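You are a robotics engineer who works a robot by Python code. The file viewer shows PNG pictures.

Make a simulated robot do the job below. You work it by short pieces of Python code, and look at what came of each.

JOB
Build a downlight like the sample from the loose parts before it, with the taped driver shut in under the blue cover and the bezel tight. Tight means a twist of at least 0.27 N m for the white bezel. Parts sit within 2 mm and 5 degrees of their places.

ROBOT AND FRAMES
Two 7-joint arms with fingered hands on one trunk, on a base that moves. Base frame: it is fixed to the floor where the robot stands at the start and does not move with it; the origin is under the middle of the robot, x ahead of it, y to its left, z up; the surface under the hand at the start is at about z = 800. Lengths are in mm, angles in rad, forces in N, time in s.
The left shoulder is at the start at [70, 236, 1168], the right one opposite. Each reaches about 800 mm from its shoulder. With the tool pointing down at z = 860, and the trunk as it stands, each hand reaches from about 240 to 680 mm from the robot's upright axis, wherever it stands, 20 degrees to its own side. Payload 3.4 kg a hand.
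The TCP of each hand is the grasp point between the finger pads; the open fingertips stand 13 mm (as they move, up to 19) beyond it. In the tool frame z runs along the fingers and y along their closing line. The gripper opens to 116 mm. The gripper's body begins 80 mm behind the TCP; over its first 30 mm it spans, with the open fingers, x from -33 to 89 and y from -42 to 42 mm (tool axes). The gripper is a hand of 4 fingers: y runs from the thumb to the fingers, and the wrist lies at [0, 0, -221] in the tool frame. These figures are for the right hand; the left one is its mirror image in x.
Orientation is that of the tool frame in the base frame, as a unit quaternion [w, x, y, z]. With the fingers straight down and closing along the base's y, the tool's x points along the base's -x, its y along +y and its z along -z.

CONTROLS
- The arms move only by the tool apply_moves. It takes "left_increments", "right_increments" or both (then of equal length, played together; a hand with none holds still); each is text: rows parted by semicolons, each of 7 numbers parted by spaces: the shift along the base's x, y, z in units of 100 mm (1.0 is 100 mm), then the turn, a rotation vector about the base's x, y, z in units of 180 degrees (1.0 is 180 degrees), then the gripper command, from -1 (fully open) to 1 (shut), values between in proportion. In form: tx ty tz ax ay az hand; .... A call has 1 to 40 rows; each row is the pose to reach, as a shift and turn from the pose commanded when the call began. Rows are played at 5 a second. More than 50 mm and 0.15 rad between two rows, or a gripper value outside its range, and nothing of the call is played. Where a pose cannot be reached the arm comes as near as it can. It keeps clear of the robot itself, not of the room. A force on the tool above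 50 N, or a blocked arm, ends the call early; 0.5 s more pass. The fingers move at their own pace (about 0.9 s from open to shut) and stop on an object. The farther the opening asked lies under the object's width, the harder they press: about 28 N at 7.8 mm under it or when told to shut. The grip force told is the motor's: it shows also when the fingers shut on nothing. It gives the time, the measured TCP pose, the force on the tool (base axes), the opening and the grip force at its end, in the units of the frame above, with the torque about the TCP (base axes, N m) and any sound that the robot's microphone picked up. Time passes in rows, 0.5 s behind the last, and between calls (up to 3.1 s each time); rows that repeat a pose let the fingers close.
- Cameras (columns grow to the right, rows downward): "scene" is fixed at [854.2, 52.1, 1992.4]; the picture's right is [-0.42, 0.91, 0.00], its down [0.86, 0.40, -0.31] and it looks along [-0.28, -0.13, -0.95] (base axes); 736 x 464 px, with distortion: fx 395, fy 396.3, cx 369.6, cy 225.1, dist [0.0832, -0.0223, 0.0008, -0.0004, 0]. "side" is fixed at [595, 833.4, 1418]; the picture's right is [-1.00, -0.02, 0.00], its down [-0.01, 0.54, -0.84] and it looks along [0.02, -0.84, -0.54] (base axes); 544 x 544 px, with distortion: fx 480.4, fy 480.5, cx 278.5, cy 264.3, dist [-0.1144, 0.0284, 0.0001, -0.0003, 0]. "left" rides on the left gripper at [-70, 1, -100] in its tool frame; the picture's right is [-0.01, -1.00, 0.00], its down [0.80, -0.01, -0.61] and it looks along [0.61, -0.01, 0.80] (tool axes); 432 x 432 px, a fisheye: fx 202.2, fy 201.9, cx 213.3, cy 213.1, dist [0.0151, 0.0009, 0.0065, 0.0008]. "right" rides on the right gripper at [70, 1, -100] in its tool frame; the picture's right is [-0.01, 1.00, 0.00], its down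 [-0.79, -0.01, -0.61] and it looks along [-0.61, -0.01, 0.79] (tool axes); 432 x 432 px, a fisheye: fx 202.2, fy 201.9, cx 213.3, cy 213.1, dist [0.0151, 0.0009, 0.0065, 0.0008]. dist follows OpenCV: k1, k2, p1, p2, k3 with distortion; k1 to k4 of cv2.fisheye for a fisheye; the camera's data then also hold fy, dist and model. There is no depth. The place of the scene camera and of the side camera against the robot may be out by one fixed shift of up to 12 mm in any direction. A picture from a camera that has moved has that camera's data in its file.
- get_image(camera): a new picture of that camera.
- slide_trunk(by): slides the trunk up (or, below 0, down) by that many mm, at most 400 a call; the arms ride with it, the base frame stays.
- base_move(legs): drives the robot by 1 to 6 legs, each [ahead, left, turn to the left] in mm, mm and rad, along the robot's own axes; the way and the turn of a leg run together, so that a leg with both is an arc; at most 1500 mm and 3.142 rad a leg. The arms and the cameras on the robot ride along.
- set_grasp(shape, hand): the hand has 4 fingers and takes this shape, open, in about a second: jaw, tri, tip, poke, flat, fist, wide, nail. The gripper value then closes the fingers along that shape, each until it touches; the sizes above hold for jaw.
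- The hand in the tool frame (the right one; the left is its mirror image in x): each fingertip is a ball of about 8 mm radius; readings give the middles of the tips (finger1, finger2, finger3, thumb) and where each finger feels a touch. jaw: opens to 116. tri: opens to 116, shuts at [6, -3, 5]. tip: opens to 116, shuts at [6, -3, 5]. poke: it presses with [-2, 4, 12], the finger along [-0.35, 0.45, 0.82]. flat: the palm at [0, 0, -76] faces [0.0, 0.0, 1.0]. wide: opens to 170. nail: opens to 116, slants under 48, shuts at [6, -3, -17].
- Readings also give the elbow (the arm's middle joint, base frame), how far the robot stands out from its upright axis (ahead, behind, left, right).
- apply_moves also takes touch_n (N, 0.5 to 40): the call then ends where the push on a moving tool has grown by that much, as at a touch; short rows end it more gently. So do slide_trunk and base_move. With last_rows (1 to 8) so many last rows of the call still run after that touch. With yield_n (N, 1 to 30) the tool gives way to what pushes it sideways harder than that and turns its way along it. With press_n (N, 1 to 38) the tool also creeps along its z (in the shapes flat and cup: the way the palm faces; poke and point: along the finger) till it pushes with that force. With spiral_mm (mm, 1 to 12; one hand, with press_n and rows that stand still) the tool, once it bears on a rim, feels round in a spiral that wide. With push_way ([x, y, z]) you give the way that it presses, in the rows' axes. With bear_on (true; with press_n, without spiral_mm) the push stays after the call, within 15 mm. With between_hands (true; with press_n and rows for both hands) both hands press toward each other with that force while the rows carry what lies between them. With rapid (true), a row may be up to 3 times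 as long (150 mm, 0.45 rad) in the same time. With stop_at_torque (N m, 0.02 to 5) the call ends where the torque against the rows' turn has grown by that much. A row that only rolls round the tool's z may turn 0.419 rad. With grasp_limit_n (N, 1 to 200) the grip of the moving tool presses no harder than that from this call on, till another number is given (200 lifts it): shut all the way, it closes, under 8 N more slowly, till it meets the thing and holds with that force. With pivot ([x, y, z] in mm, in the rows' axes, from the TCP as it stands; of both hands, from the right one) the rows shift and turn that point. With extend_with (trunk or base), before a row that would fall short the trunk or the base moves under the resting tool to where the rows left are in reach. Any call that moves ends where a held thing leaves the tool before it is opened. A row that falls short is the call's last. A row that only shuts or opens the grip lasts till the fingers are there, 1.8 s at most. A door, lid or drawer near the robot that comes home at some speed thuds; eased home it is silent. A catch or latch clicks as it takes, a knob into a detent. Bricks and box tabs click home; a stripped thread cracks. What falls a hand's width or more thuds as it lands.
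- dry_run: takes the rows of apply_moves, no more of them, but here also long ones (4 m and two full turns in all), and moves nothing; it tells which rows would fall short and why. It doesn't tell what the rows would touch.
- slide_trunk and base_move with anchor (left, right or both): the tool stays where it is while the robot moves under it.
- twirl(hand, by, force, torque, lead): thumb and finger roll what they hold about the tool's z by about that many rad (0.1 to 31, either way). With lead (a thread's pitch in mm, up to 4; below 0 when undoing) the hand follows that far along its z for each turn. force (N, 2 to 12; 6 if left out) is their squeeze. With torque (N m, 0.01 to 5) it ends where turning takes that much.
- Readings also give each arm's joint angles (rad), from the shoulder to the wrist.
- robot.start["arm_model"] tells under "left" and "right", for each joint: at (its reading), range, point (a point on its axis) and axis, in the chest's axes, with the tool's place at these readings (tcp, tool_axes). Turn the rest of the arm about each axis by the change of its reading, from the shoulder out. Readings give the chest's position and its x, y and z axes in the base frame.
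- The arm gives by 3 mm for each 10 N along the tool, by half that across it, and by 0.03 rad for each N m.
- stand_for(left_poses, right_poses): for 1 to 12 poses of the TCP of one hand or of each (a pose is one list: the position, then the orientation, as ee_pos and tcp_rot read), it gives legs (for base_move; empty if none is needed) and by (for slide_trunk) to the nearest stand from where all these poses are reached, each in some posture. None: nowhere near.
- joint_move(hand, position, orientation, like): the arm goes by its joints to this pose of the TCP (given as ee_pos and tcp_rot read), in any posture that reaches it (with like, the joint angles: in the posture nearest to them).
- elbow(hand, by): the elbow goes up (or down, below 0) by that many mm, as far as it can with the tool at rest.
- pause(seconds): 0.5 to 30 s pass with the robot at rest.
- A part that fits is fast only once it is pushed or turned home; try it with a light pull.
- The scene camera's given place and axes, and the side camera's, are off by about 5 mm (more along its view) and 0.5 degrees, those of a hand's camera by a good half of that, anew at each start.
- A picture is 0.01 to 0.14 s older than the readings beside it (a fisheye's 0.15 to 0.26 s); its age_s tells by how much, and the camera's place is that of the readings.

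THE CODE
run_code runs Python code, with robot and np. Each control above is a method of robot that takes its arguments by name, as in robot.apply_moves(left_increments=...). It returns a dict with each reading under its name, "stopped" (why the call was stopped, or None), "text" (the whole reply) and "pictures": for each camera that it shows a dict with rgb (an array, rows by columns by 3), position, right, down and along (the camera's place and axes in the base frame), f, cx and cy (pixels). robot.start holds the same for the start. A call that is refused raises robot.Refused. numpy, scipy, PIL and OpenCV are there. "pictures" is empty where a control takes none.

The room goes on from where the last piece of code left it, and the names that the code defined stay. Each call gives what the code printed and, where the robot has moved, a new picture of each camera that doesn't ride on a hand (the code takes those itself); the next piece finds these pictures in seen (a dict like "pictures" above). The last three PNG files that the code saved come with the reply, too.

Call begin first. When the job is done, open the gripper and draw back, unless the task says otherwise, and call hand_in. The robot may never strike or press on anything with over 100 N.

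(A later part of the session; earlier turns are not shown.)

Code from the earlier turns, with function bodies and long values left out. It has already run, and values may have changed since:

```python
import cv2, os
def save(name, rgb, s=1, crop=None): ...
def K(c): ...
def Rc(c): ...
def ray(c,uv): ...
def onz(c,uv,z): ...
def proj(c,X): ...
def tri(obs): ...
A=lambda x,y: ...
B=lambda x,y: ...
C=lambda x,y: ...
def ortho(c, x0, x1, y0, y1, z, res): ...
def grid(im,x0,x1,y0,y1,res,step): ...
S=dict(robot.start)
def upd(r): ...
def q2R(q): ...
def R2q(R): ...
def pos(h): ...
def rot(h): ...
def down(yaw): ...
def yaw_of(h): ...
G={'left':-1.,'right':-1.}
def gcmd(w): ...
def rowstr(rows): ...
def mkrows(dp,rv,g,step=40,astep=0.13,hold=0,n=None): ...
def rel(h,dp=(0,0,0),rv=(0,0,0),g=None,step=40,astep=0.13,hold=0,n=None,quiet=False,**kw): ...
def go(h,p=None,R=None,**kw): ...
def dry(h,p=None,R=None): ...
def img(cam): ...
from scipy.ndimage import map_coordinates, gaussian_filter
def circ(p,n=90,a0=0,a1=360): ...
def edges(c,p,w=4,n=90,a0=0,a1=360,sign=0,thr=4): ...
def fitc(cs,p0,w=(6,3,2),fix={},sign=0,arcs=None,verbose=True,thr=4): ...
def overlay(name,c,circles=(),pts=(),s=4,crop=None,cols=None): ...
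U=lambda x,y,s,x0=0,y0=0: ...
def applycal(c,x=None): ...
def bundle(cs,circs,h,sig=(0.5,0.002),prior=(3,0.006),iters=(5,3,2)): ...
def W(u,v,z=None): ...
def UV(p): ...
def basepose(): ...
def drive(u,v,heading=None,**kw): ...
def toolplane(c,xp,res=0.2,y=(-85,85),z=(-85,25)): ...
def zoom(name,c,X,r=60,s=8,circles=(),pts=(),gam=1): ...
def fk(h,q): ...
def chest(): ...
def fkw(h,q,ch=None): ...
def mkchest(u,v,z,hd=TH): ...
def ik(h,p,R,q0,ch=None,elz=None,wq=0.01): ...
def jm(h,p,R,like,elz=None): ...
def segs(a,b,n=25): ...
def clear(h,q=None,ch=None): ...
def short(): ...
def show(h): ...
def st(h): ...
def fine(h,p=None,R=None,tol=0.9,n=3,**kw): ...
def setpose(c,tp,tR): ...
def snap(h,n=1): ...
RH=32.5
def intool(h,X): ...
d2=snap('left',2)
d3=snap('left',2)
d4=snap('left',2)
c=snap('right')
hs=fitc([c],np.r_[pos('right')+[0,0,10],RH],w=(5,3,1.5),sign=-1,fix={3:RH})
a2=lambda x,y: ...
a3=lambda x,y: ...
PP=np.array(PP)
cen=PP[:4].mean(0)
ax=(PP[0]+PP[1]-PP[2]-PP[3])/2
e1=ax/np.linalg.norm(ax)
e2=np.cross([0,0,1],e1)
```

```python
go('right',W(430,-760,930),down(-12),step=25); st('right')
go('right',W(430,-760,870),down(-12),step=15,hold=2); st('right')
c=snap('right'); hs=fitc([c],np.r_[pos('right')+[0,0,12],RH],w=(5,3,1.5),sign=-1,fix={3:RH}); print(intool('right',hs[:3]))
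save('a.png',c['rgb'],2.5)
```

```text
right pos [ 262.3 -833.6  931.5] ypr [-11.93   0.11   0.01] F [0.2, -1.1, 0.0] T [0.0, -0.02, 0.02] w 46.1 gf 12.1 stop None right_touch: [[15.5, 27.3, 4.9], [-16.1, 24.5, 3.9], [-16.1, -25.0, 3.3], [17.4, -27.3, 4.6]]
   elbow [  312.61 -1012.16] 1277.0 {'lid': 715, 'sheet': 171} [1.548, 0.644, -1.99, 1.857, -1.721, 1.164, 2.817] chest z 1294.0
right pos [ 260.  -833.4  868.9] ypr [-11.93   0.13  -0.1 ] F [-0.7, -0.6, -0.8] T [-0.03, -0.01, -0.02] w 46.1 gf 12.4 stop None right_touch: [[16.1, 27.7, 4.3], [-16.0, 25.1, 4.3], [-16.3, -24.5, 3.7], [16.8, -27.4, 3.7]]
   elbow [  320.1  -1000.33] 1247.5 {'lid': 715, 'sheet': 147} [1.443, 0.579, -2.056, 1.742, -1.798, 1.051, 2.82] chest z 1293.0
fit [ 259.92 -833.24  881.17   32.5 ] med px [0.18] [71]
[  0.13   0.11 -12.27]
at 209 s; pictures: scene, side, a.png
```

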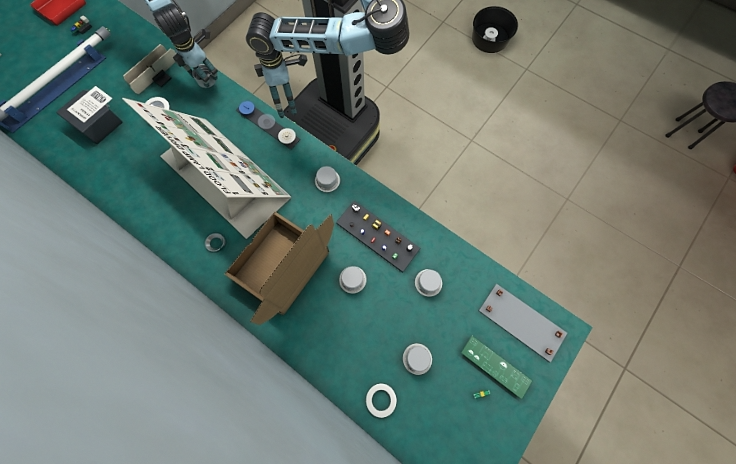

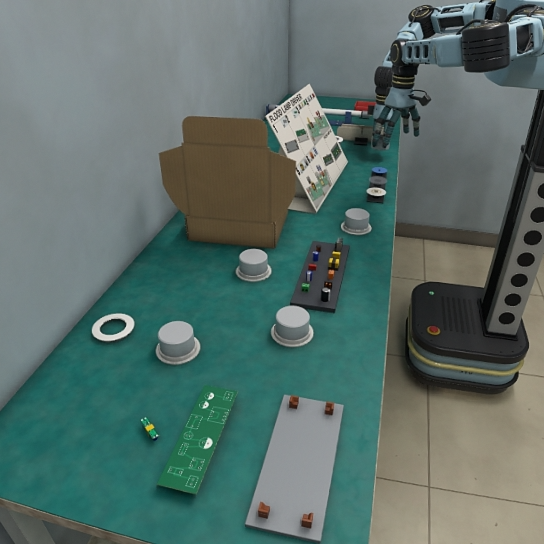

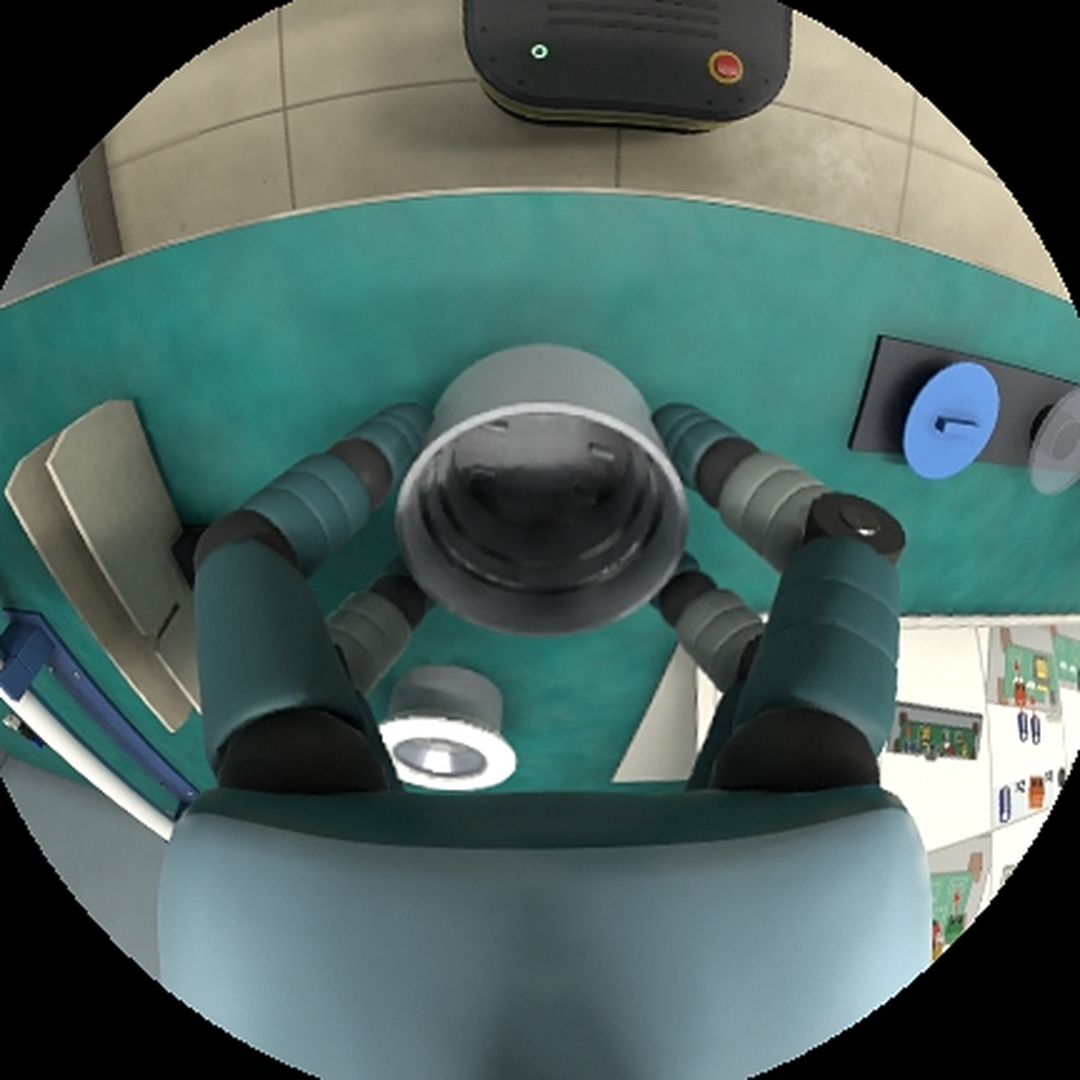

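```python
rel('right',[0,0,-35],step=10)
rel('right',[0,0,-14],step=1,touch_n=2.5)
upd(robot.pause(seconds=0.6)); show('right'); print(S['right_mean force'])
c=snap('right'); hs=fitc([c],np.r_[pos('right')+[0,0,12],RH],w=(5,3,1.5),sign=-1,fix={3:RH}); print(intool('right',hs[:3]))
```

```text
right pos [ 258.  -834.5  833.9] ypr [-11.93   0.23   0.02] F [-0.3, 0.1, -1.0] T [-0.01, 0.02, -0.03] w 46.1 gf 11.4 stop None right_touch: [[16.0, 26.7, 4.0], [-15.6, 25.3, 4.1], [-16.1, -25.2, 4.3], [16.8, -26.9, 4.0]]
right pos [ 260.  -832.6  825.5] ypr [-11.93   0.13  -0.1 ] F [-0.4, -0.4, 0.2] T [-0.04, 0.02, -0.01] w 46.1 gf 11.7 stop stopped in row 11 (right hand): the force on the tool changed by as much as was asked; the commanded pose now lies on the row's line, as far along as the tool got right_touch: [[16.2, 27.0, 3.4], [-16.0, 25.3, 3.7], [-16.3, -25.0, 4.5], [17.0, -27.1, 4.2]]
right pos [ 260.  -832.6  825.6] ypr [-11.93   0.13  -0.1 ] F [-0.1, -0.7, -0.1] T [-0.03, -0.04, 0.0] w 46.1 gf 11.6 stop None right_touch: [[16.4, 26.8, 3.9], [-15.3, 24.5, 4.2], [-16.0, -25.0, 4.3], [17.4, -25.9, 3.8]]
[-0.18, -0.07, 0.25]
fit [ 259.85 -832.42  837.91   32.5 ] med px [0.17] [83]
[  0.21   0.12 -12.31]
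at 214 s; pictures: scene, side
```

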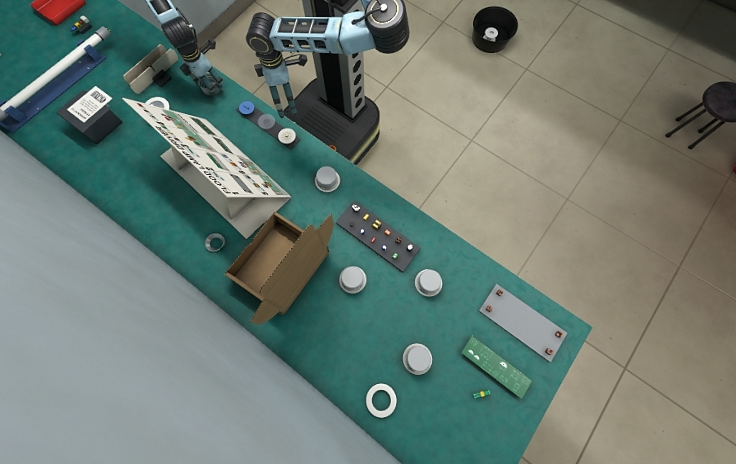

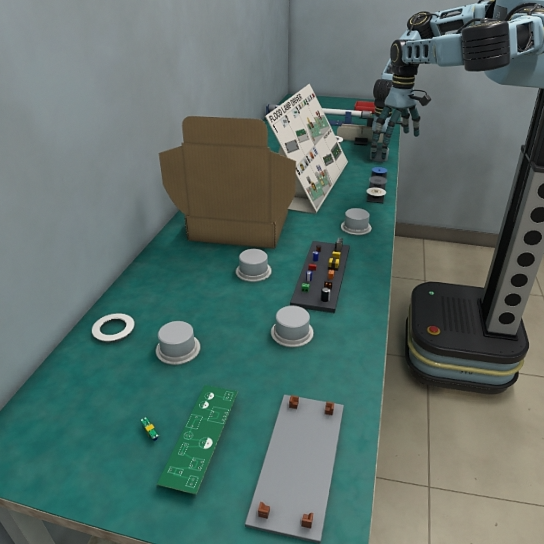

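```python
def short():
    return [l for l in S['text'].split('\n') if ('reach' in l or 'short' in l or 'sound' in l.lower() or 'heard' in l or 'click' in l or 'thud' in l or 'micro' in l)]
rel('right',hold=5,press_n=8); print(S.get('right_mean force'))
rel('right',rv=[0,0,-0.2],n=8,press_n=8)
print(S['text'])
rel('right',rv=[0,0,0.2],n=8,press_n=8)
```

```text
right pos [ 259.4 -831.5  824.9] ypr [-12.05   0.04  -0.34] F [-0.4, -0.1, 6.3] T [-0.09, 0.0, 0.01] w 46.1 gf 12.4 stop None
[-0.65, -0.87, 5.55]
right pos [ 259.7 -833.5  825.8] ypr [-23.32   0.05  -0.22] F [0.0, 0.2, 6.3] T [-0.07, 0.0, 0.11] w 46.1 gf 12.0 stop None
clock: 218.2
left_ee_pos: [281.8, -487.6, 999.9]
left_tcp_rot: [0.0, 0.904, -0.428, -0.001]
left_wrist_force: [-0.3, 0.3, -0.6]
left_wrist_torque: [0.01, -0.03, -0.03]
left_gripper_width: 116.0
left_grasp_force: 0.2
left_shape: jaw
left_fingertips: [[-19.3, 67.0, 5.7], [19.1, 66.3, 5.6], [19.4, -66.5, 5.0], [-18.6, -65.8, 5.1]]
left_joint angles: [1.515, 1.121, -1.77, 2.224, -1.745, 1.391, 2.018]
left_elbow: [181.2, -206.7, 1278.7]
right_ee_pos: [259.7, -833.5, 825.8]
right_tcp_rot: [0.0, 0.202, 0.979, -0.002]
right_wrist_force: [0.0, 0.2, 6.3]
right_wrist_torque: [-0.07, 0.0, 0.11]
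right_gripper_width: 46.1
right_grasp_force: 12.0
right_shape: jaw
right_fingertips: [[18.8, 31.9, 4.3], [-19.4, 29.1, 5.4], [-19.0, -29.2, 3.6], [18.6, -31.7, 3.9]]
right_touch: [[15.6, 26.7, 3.8], [-16.2, 25.3, 4.8], [-15.6, -25.5, 4.2], [16.3, -26.9, 3.8]]
right_joint angles: [1.326, 0.522, -2.061, 1.611, -1.855, 0.984, 2.995]
right_elbow: [101.8, -1027.7, 1221.1]
right joints allow a turn about the tool's z of: [0.0, -5.934]
trunk travel left (down, up): [-803.0, 137.0]
robot x, y, heading: [-125.5, -621.0, -0.214]
stands out: [466.0, 263.0, 536.0, 425.0]
chest position: [-120.6, -621.6, 1294.4]
chest axes: [[0.9779, -0.2092, -0.0019], [0.2092, 0.9779, -0.0008], [0.002, 0.0003, 1.0]]
right pos [ 258.8 -834.1  825.4] ypr [-12.29   0.    -0.  ] F [-1.7, -0.9, 6.2] T [-0.11, -0.03, -0.13] w 46.0 gf 12.5 stop None
at 220 s; pictures: scene, side
```

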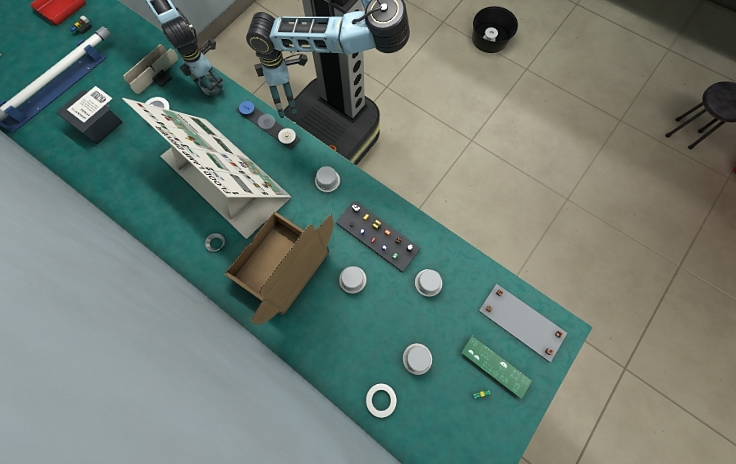

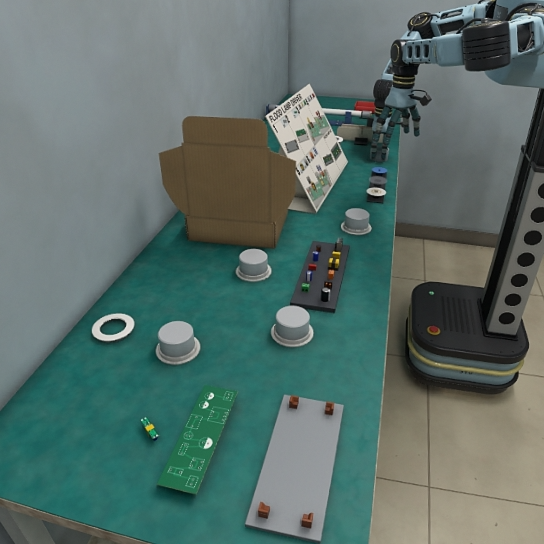

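```python
rel('right',[0,0,1],n=1)
rel('right',g=gcmd(80),hold=4)
rel('right',[0,0,35],step=10,hold=1)
HV=[]
def hfit(c,p0=None,verbose=True):
    return fitc([c],HS if p0 is None else p0,w=(5,3,1.5),sign=-1,fix={3:RH},verbose=verbose)
HS=np.array([259.5,-833,838,RH])
def campos(h,target,yaw,off,z):
    # TCP so that it is 'off' mm beyond target, away from the camera side
    R=down(yaw); xs=R.apply([1,0,0])*(1 if h=='right' else -1)
    return np.r_[np.array(target[:2])-xs[:2]*off,z]
for yw,off,z in [(-12,0,860),(-12,62,860),(35,10,860),(70,0,860),(70,62,860),(125,10,860),(160,10,860)]:
    go('right',campos('right',HS,yw,off,z),down(yw),step=25,astep=0.14,hold=3,quiet=True)
    c=snap('right',3); c['hs']=hfit(c); HV.append(c)
st('right')
ims=[zoom(None,c,c['hs'][:3]-[0,0,15],r=64,s=5,gam=0.7) for c in HV[:6]]
save('a.png',np.vstack([np.hstack(ims[:3]),np.hstack(ims[3:])]))
```

```text
right pos [ 258.3 -834.2  825.6] ypr [-12.05   0.11   0.01] F [-0.1, 0.8, 4.1] T [-0.1, 0.02, -0.02] w 46.0 gf 11.6 stop None
right pos [ 258.6 -834.5  825.5] ypr [-12.05   0.1    0.13] F [0.4, -0.4, 0.2] T [0.02, 0.03, 0.01] w 79.9 gf 0.0 stop None
right pos [ 259.2 -833.2  857.9] ypr [-12.05   0.1    0.13] F [1.0, 0.7, -0.1] T [-0.02, -0.01, -0.01] w 79.9 gf 0.2 stop None
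fit [ 260.36 -831.62  836.8    32.5 ] med px [0.1] [90]
fit [ 257.39 -832.54  837.19   32.5 ] med px [0.1] [90]
fit [ 258.54 -831.6   838.2    32.5 ] med px [0.1] [90]
fit [ 257.58 -830.4   837.85   32.5 ] med px [0.1] [89]
fit [ 256.88 -832.56  837.61   32.5 ] med px [0.1] [90]
fit [ 256.8  -831.55  837.77   32.5 ] med px [0.1] [73]
fit [ 255.24 -832.5   838.56   32.5 ] med px [0.12] [73]
   elbow [ 328.07 -981.23] 1268.6 {'lid': 717, 'sheet': 150} [1.546, 0.515, -2.215, 1.763, -1.742, 0.929, -0.119] chest z 1291.9
None origin 151 110 scale 5
None origin 153 25 scale 5
None origin 154 96 scale 5
None origin 154 112 scale 5
None origin 151 28 scale 5
None origin 154 104 scale 5
at 236 s; pictures: scene, side, a.png
```

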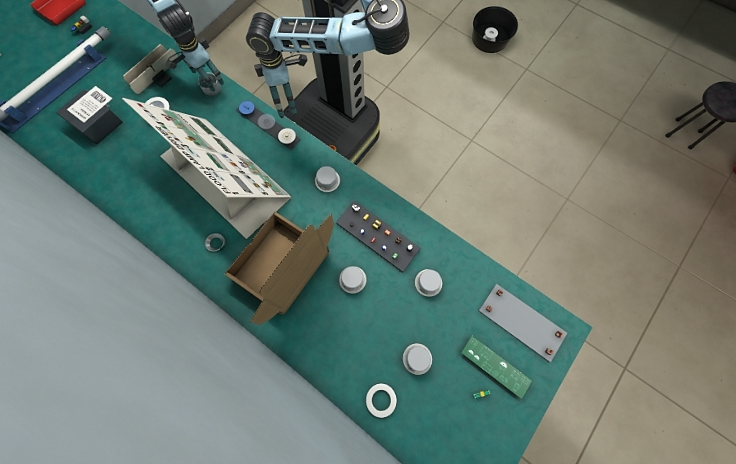

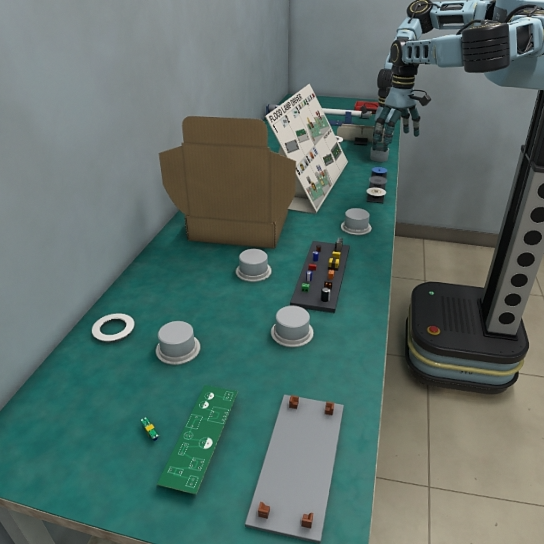

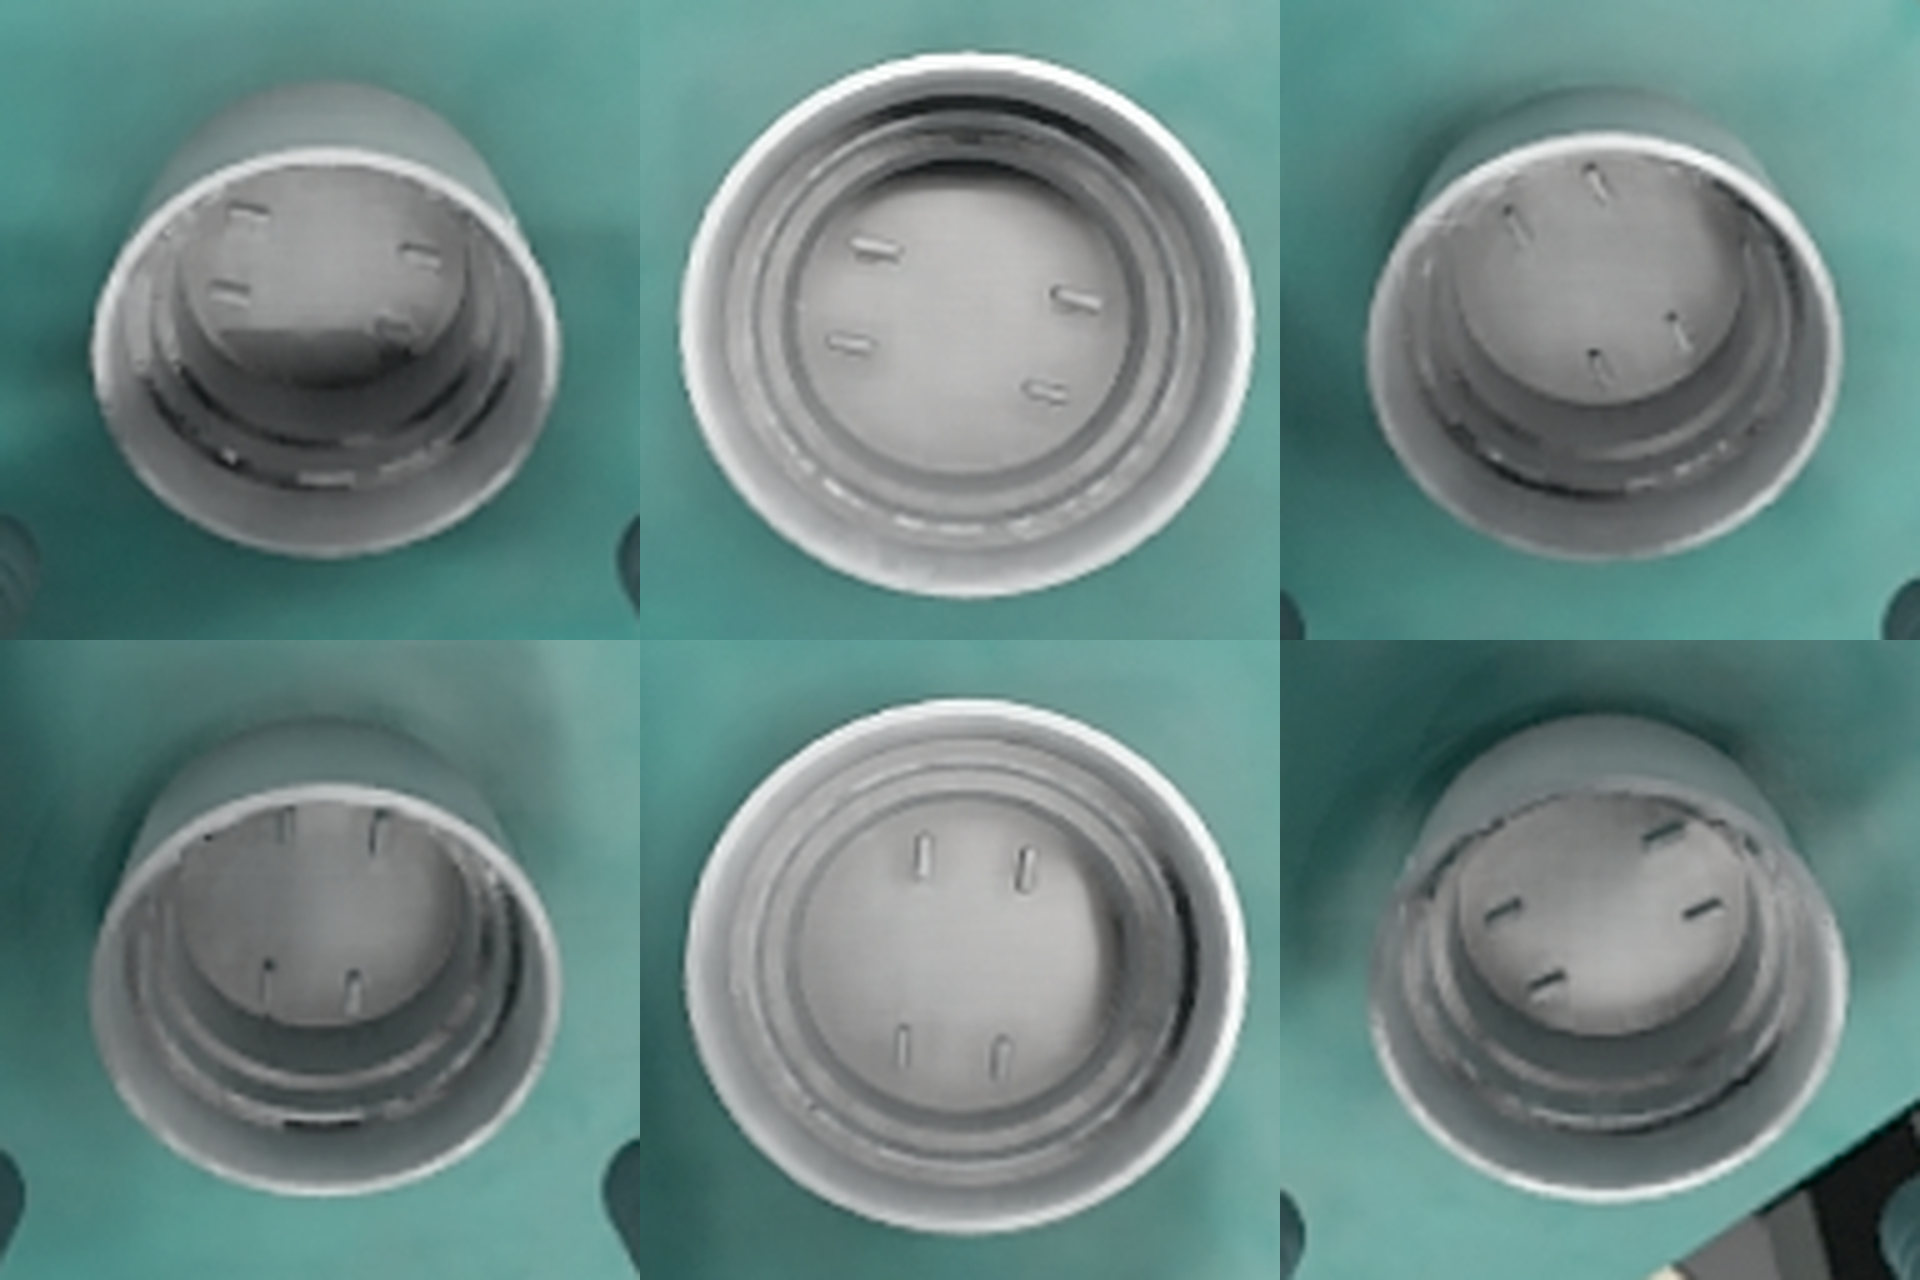

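```python
def shiftcam(c,d):
    e=dict(c); e['position']=c['position']-np.array(d); return e
HA=[shiftcam(c,c['hs'][:3]) for c in HV]
org=[(151,110),(153,25),(154,96),(154,112),(151,28),(154,104)]
def hp(i,x,y): return (HA[i],U(x-640*(i%3),y-640*(i//3),5,*org[i]))
ribs=[]
for obs in ([hp(0,250,215),hp(1,876,249),hp(3,268,985),hp(4,903,1046),hp(2,1517,226)],[hp(0,231,294),hp(1,852,343),hp(3,353,992),hp(4,1001,1058)],[hp(0,423,255),hp(1,1077,299),hp(4,924,856)],[hp(0,393,328),hp(1,1045,391),hp(4,1026,868),hp(3,380,835)]):
    X,e=tri(obs); ribs.append(X); print(X,e)
ribs=np.array(ribs); ax=(ribs[2]+ribs[3]-ribs[0]-ribs[1])/2; print('slot yaw',np.degrees(np.arctan2(ax[1],ax[0])),np.linalg.norm(ax),np.linalg.norm(ribs[0]-ribs[1]),np.linalg.norm(ribs[2]-ribs[3]))
# edge strength in (r,z) over views
rs=np.arange(20,34,0.1); zs=np.arange(-42,2,0.2)
acc=[]
for c in HA:
    g=gaussian_filter(c['rgb'].astype(float).mean(2),0.5); g=np.log(g+10); m=np.hypot(*np.gradient(g))
    az=np.degrees(np.arctan2(-c['position'][1],-c['position'][0])); off=np.hypot(*c['position'][:2])
    t=np.radians(az+(np.linspace(-100,100,60) if off>30 else np.linspace(-180,180,60)))
    R_,Z_,T_=np.meshgrid(rs,zs,t,indexing='ij')
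    uv=proj(c,np.c_[(R_*np.cos(T_)).ravel(),(R_*np.sin(T_)).ravel(),Z_.ravel()])
    v=map_coordinates(m,[uv[:,1],uv[:,0]],order=1).reshape(R_.shape); acc.append(np.sqrt(v).mean(2))
im=np.mean(acc,0).T[::-1]; im=(im-im.min())/(im.max()-im.min()); im=cv2.applyColorMap((im**0.7*255).astype(np.uint8),cv2.COLORMAP_INFERNO)[...,::-1]
im=cv2.resize(im,None,fx=5,fy=5,interpolation=cv2.INTER_CUBIC)
for r_ in range(20,34): im[::5,int((r_-20)*50)]=255; cv2.putText(im,str(r_),(int((r_-20)*50),12),0,0.5,(0,255,255),1)
for z_ in range(-40,2,2): k=int((1.8-z_)*25); im[k,::5]=255; cv2.putText(im,str(z_),(0,k),0,0.5,(0,255,255),1)
save('a.png',im)
```

```text
[ -3.72  -6.11 -12.82] [array([ 5.9, 20.9]), array([ 7. , 11.9]), array([ 13.2, -11.5]), array([ 14.6, -26.5]), array([13.2, 13. ])]
[-5.67 -4.    4.53] [array([11.3, 13.3]), array([ 13.7, -10.1]), array([1. , 0.1]), array([  0.5, -26.4])]
[ -3.69   4.99 -10.16] [array([-13.9,  11.5]), array([-15.3,  -1.7]), array([16.7, 27.7])]
[ -3.66  -1.63 -14.49] [array([-16.8,  -3.8]), array([-19.6, -18. ]), array([-7.7, 15.5]), array([-7.3, 22.8])]
slot yaw 81.39872704649372 10.642869701096611 17.585030165202106 7.911990250383307
at 236 s; pictures: a.png
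```

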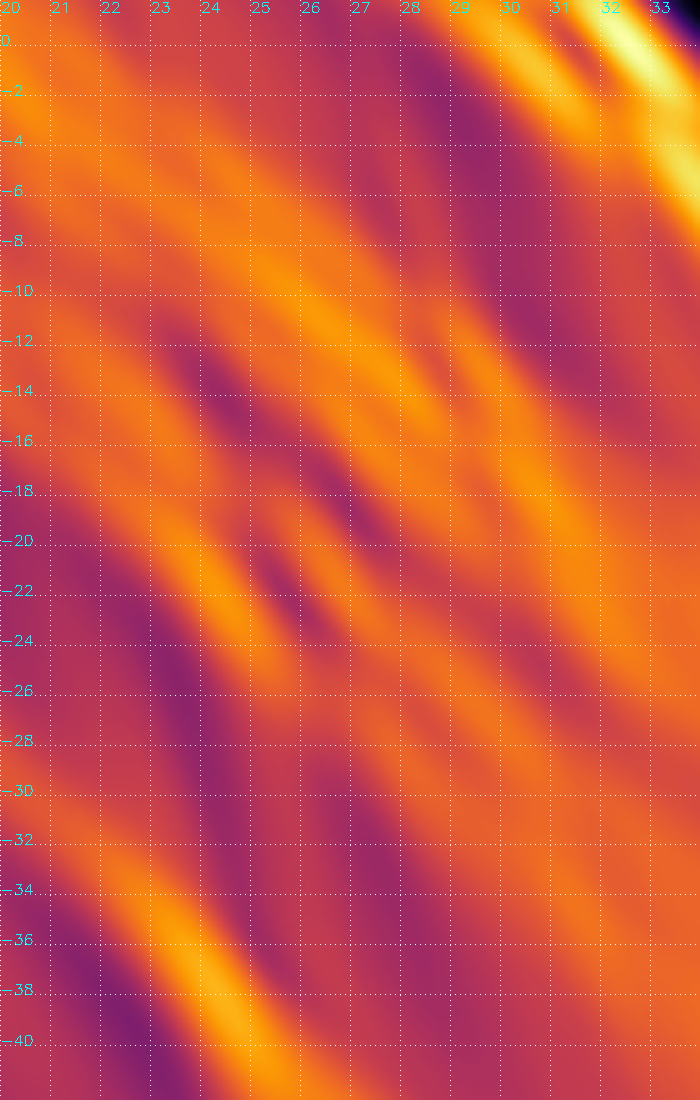

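```python
ribs=[]
for obs in ([hp(0,250,215),hp(1,876,249),hp(3,380,835),hp(4,1026,868),hp(2,1597,187)],[hp(0,231,294),hp(1,852,343),hp(3,288,822),hp(4,924,856),hp(2,1517,226)],[hp(0,423,255),hp(1,1077,299),hp(4,1001,1058),hp(3,353,992)],[hp(0,393,328),hp(1,1045,391),hp(4,903,1046),hp(3,268,985)]):
    X,e=tri(obs); ribs.append(X); print(X,e)
ribs=np.array(ribs); ax=(ribs[2]+ribs[3]-ribs[0]-ribs[1])/2; print('slot yaw',np.degrees(np.arctan2(ax[1],ax[0])),np.linalg.norm(ax),np.linalg.norm(ribs[0]-ribs[1]),np.linalg.norm(ribs[2]-ribs[3]))
def rect(c,cen,z,half=35,res=0.1,gam=0.8):
    im=ortho(c,cen[0]-half,cen[0]+half,cen[1]-half,cen[1]+half,z,res)
    return np.clip(255*(im/255.)**gam,0,255).astype(np.uint8)
ims=[grid(rect(HA[i],[0,0],ribs[:,2].mean(),half=30,res=0.1),-30,30,-30,30,0.1,10) for i in(0,1,4,3,5,6)]
save('a.png',np.vstack([np.hstack(ims[:3]),np.hstack(ims[3:])]))
```

```text
[-13.27  -9.68 -34.63] [array([-0.4,  0.1]), array([ 0.1, -0.3]), array([-0.4, -0.1]), array([0.1, 0.3]), array([ 0.3, -0. ])]
[ -0.24 -16.49 -35.13] [array([-0.5, -0.2]), array([ 0. , -0.1]), array([-0.2,  0.1]), array([-0. ,  0.2]), array([0.1, 0.2])]
[  0.12  16.71 -35.42] [array([-0.4,  0. ]), array([ 0.2, -0.1]), array([0. , 0.4]), array([-0. , -0.1])]
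[ 13.02   9.56 -34.96] [array([0.1, 0.6]), array([ 0.3, -0.1]), array([0.2, 0.2]), array([ 0.2, -0.6])]
slot yaw 63.05990234816526 29.41149393419076 14.713082701764275 14.75553275306291
at 236 s; pictures: a.png
```

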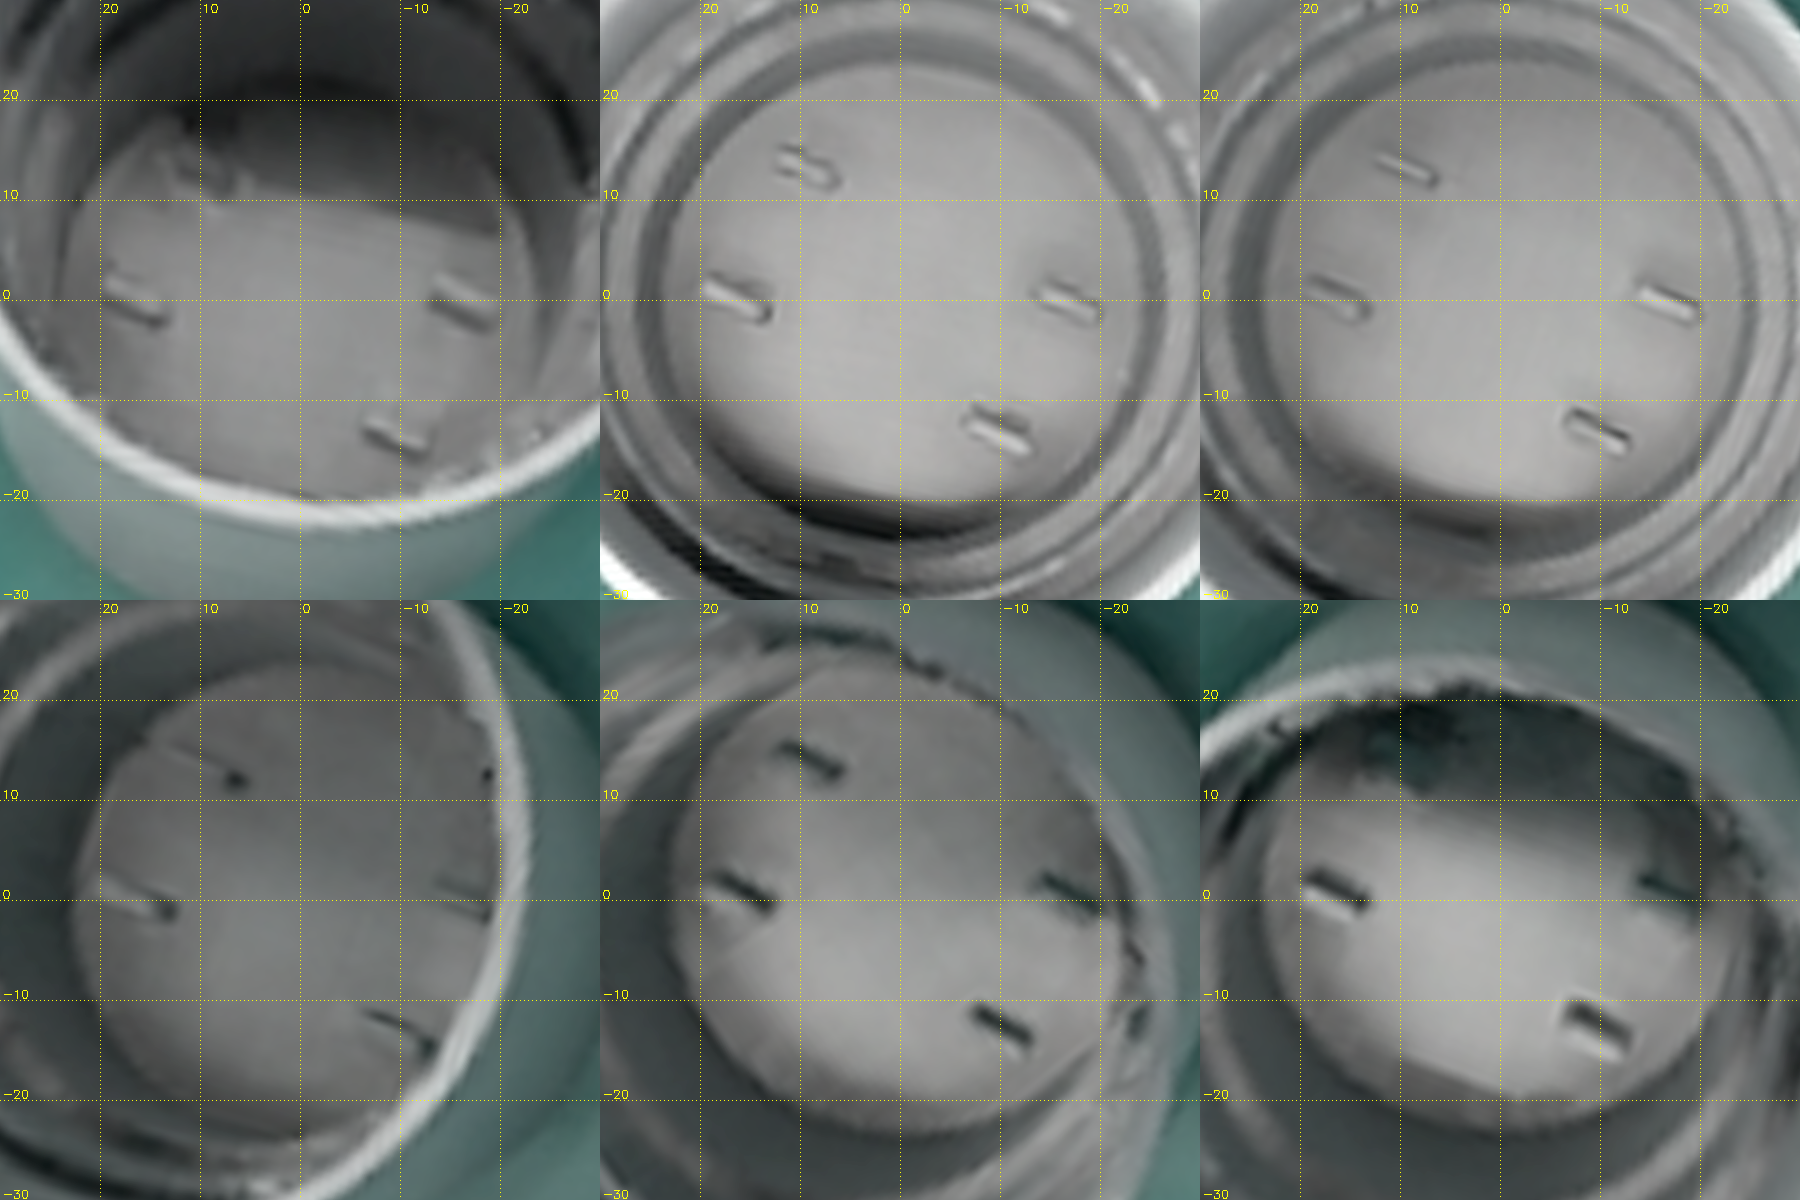

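```python
SLOT=63.0
go('right',W(400,-800,980),down(70),step=25,astep=0.14)
ims=[]
for shp in('flat','poke','wide','fist'):
    upd(robot.set_grasp(shape=shp,hand='right')); G['right']=-1
    print(shp,'open',S['right_gripper_width'],S['right_fingertips'])
    ims.append(snap('right')['rgb'])
    for g in (0,0.7):
        try:
            rel('right',g=g,hold=3,quiet=True); print('  ',g,S['right_gripper_width'],S['right_fingertips'],S['right_grasp_force'])
        except robot.Refused as e: print(e)
        ims.append(snap('right')['rgb'])
save('a.png',np.vstack([np.hstack(ims[i*3:i*3+3]) for i in range(4)]))
upd(robot.set_grasp(shape='jaw',hand='right')); G['right']=-1
```

```text
right pos [ 223.4 -864.9  977.4] ypr [69.64  0.22  0.12] F [0.3, 0.6, 0.7] T [0.0, 0.0, -0.02] w 79.9 gf 0.0 stop None
flat open 0.4 [[18.1, 29.8, 15.0], [-18.8, 13.9, 13.9], [-18.9, -12.7, 12.4], [19.4, 19.6, 2.2]]
   0 0.4 [[18.1, 29.8, 15.0], [-18.8, 9.8, 12.5], [-19.0, -10.1, 13.1], [19.7, 19.2, 3.1]] 0.1
   0.7 0.4 [[18.1, 29.8, 15.0], [-18.8, 9.8, 12.5], [-19.0, -10.1, 13.1], [19.7, 19.2, 3.1]] 0.1
poke open 0.4 [[18.0, 12.1, -18.7], [-19.0, 12.4, -18.9], [-19.3, -11.7, -19.1], [2.5, 1.9, 6.0]]
   0 0.4 [[19.5, 13.6, -20.9], [-19.2, 13.2, -20.8], [-18.8, -13.5, -21.5], [0.3, -0.2, 5.6]] 0.0
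   0.7 0.4 [[19.5, 13.6, -20.9], [-19.2, 13.2, -20.8], [-18.8, -13.5, -21.5], [0.3, -0.2, 5.6]] 0.1
wide open 165.9 [[19.5, 90.2, -10.1], [-19.1, 91.7, -11.6], [-18.9, -89.2, -11.1], [17.8, -91.1, -12.1]]
   0 85.2 [[19.0, 49.8, 5.0], [-18.8, 49.3, 4.9], [-18.6, -51.4, 5.4], [17.9, -50.7, 5.0]] 0.0
   0.7 25.7 [[18.2, 20.5, 5.2], [-18.6, 20.6, 4.2], [-19.1, -21.4, 4.7], [18.6, -21.3, 4.8]] 0.0
fist open 0.1 [[19.6, -19.9, -3.7], [-18.9, 4.1, 9.5], [-18.6, -4.0, 9.7], [18.0, -25.9, 13.2]]
   0 0.1 [[19.4, -29.4, -21.2], [-18.6, 4.9, -1.0], [-18.9, -3.4, 0.5], [17.6, -36.9, 11.2]] 0.1
   0.7 0.1 [[18.9, -30.0, -22.8], [-18.6, 4.9, -1.0], [-18.9, -3.4, 0.5], [18.5, -37.7, 12.3]] 0.1
at 285 s; pictures: scene, side, a.png
```

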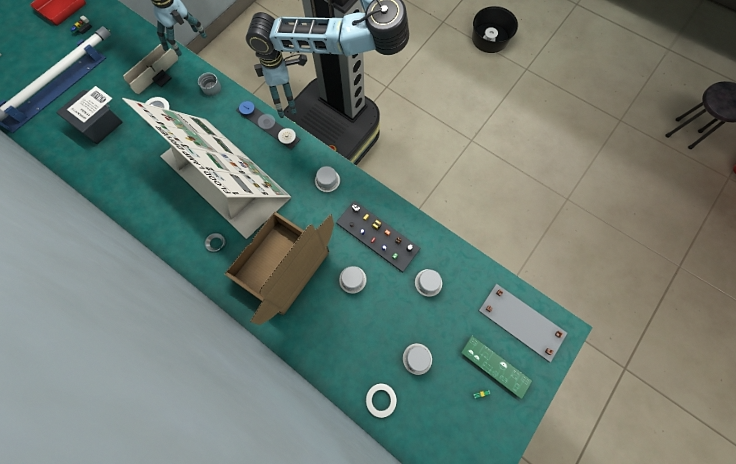

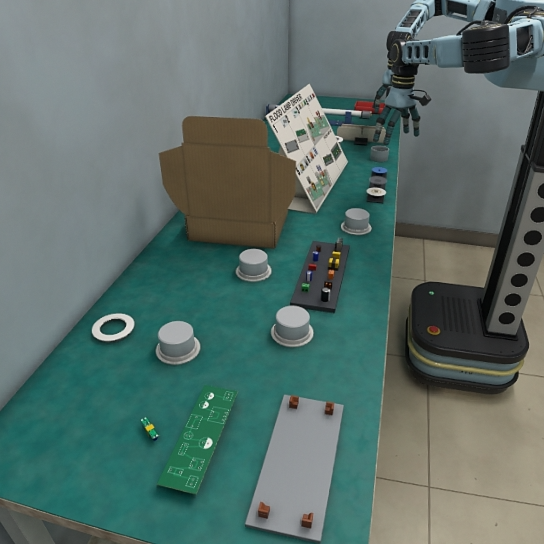

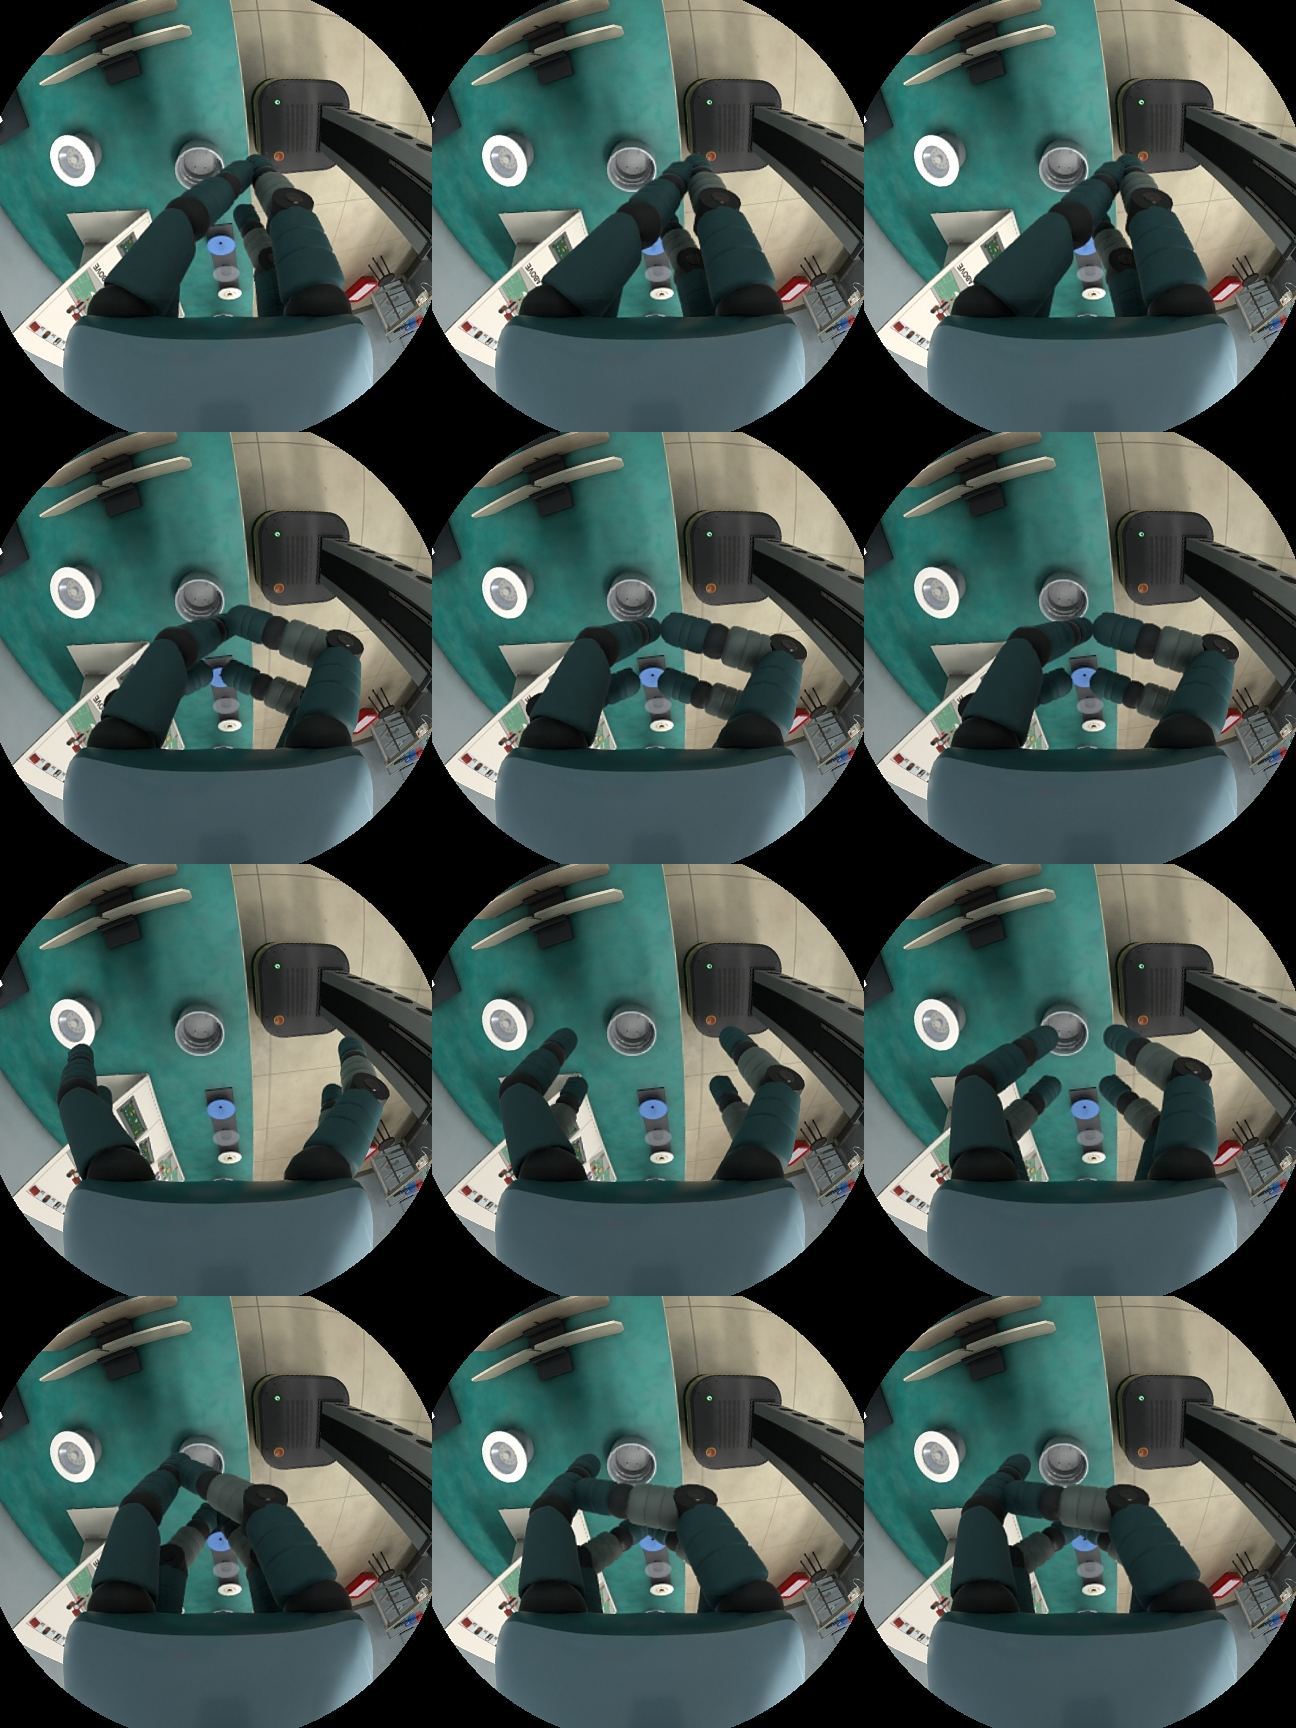

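```python
HS=np.array([257.5,-832,837.7,RH])
def xside(h,R): return R.apply([1,0,0])*(1 if h=='right' else -1)   # unit vector toward the camera side
R63=down(63)
rel('right',g=gcmd(14),hold=4); print(S['right_fingertips'])
fine('right',np.r_[HS[:2]-xside('right',R63)[:2]*21.5,868],R63,step=25)
c=snap('right'); hs=hfit(c); print(intool('right',hs[:3]))
zoom('a.png',c,hs[:3],r=100,s=5,gam=0.8,circles=[hs]);
```

```text
right pos [ 223.5 -864.9  977.3] ypr [69.8   0.2   0.28] F [-1.4, 0.6, 0.5] T [0.0, 0.03, 0.02] w 14.2 gf 0.0 stop None
[[19.1, 15.4, 5.1], [-18.5, 14.8, 3.9], [-19.0, -15.1, 3.8], [18.6, -14.9, 5.1]]
right pos [ 266.7 -811.5  868.5] ypr [63.09 -0.02  0.41] F [0.7, 0.2, 0.2] T [0.02, 0.02, 0.03] w 14.3 gf 0.0 stop None
fit [ 257.23 -831.16  837.75   32.5 ] med px [0.1] [71]
[22.02 -0.55 30.61]
a.png origin 114 51 scale 5
at 291 s; pictures: scene, side, a.png
```

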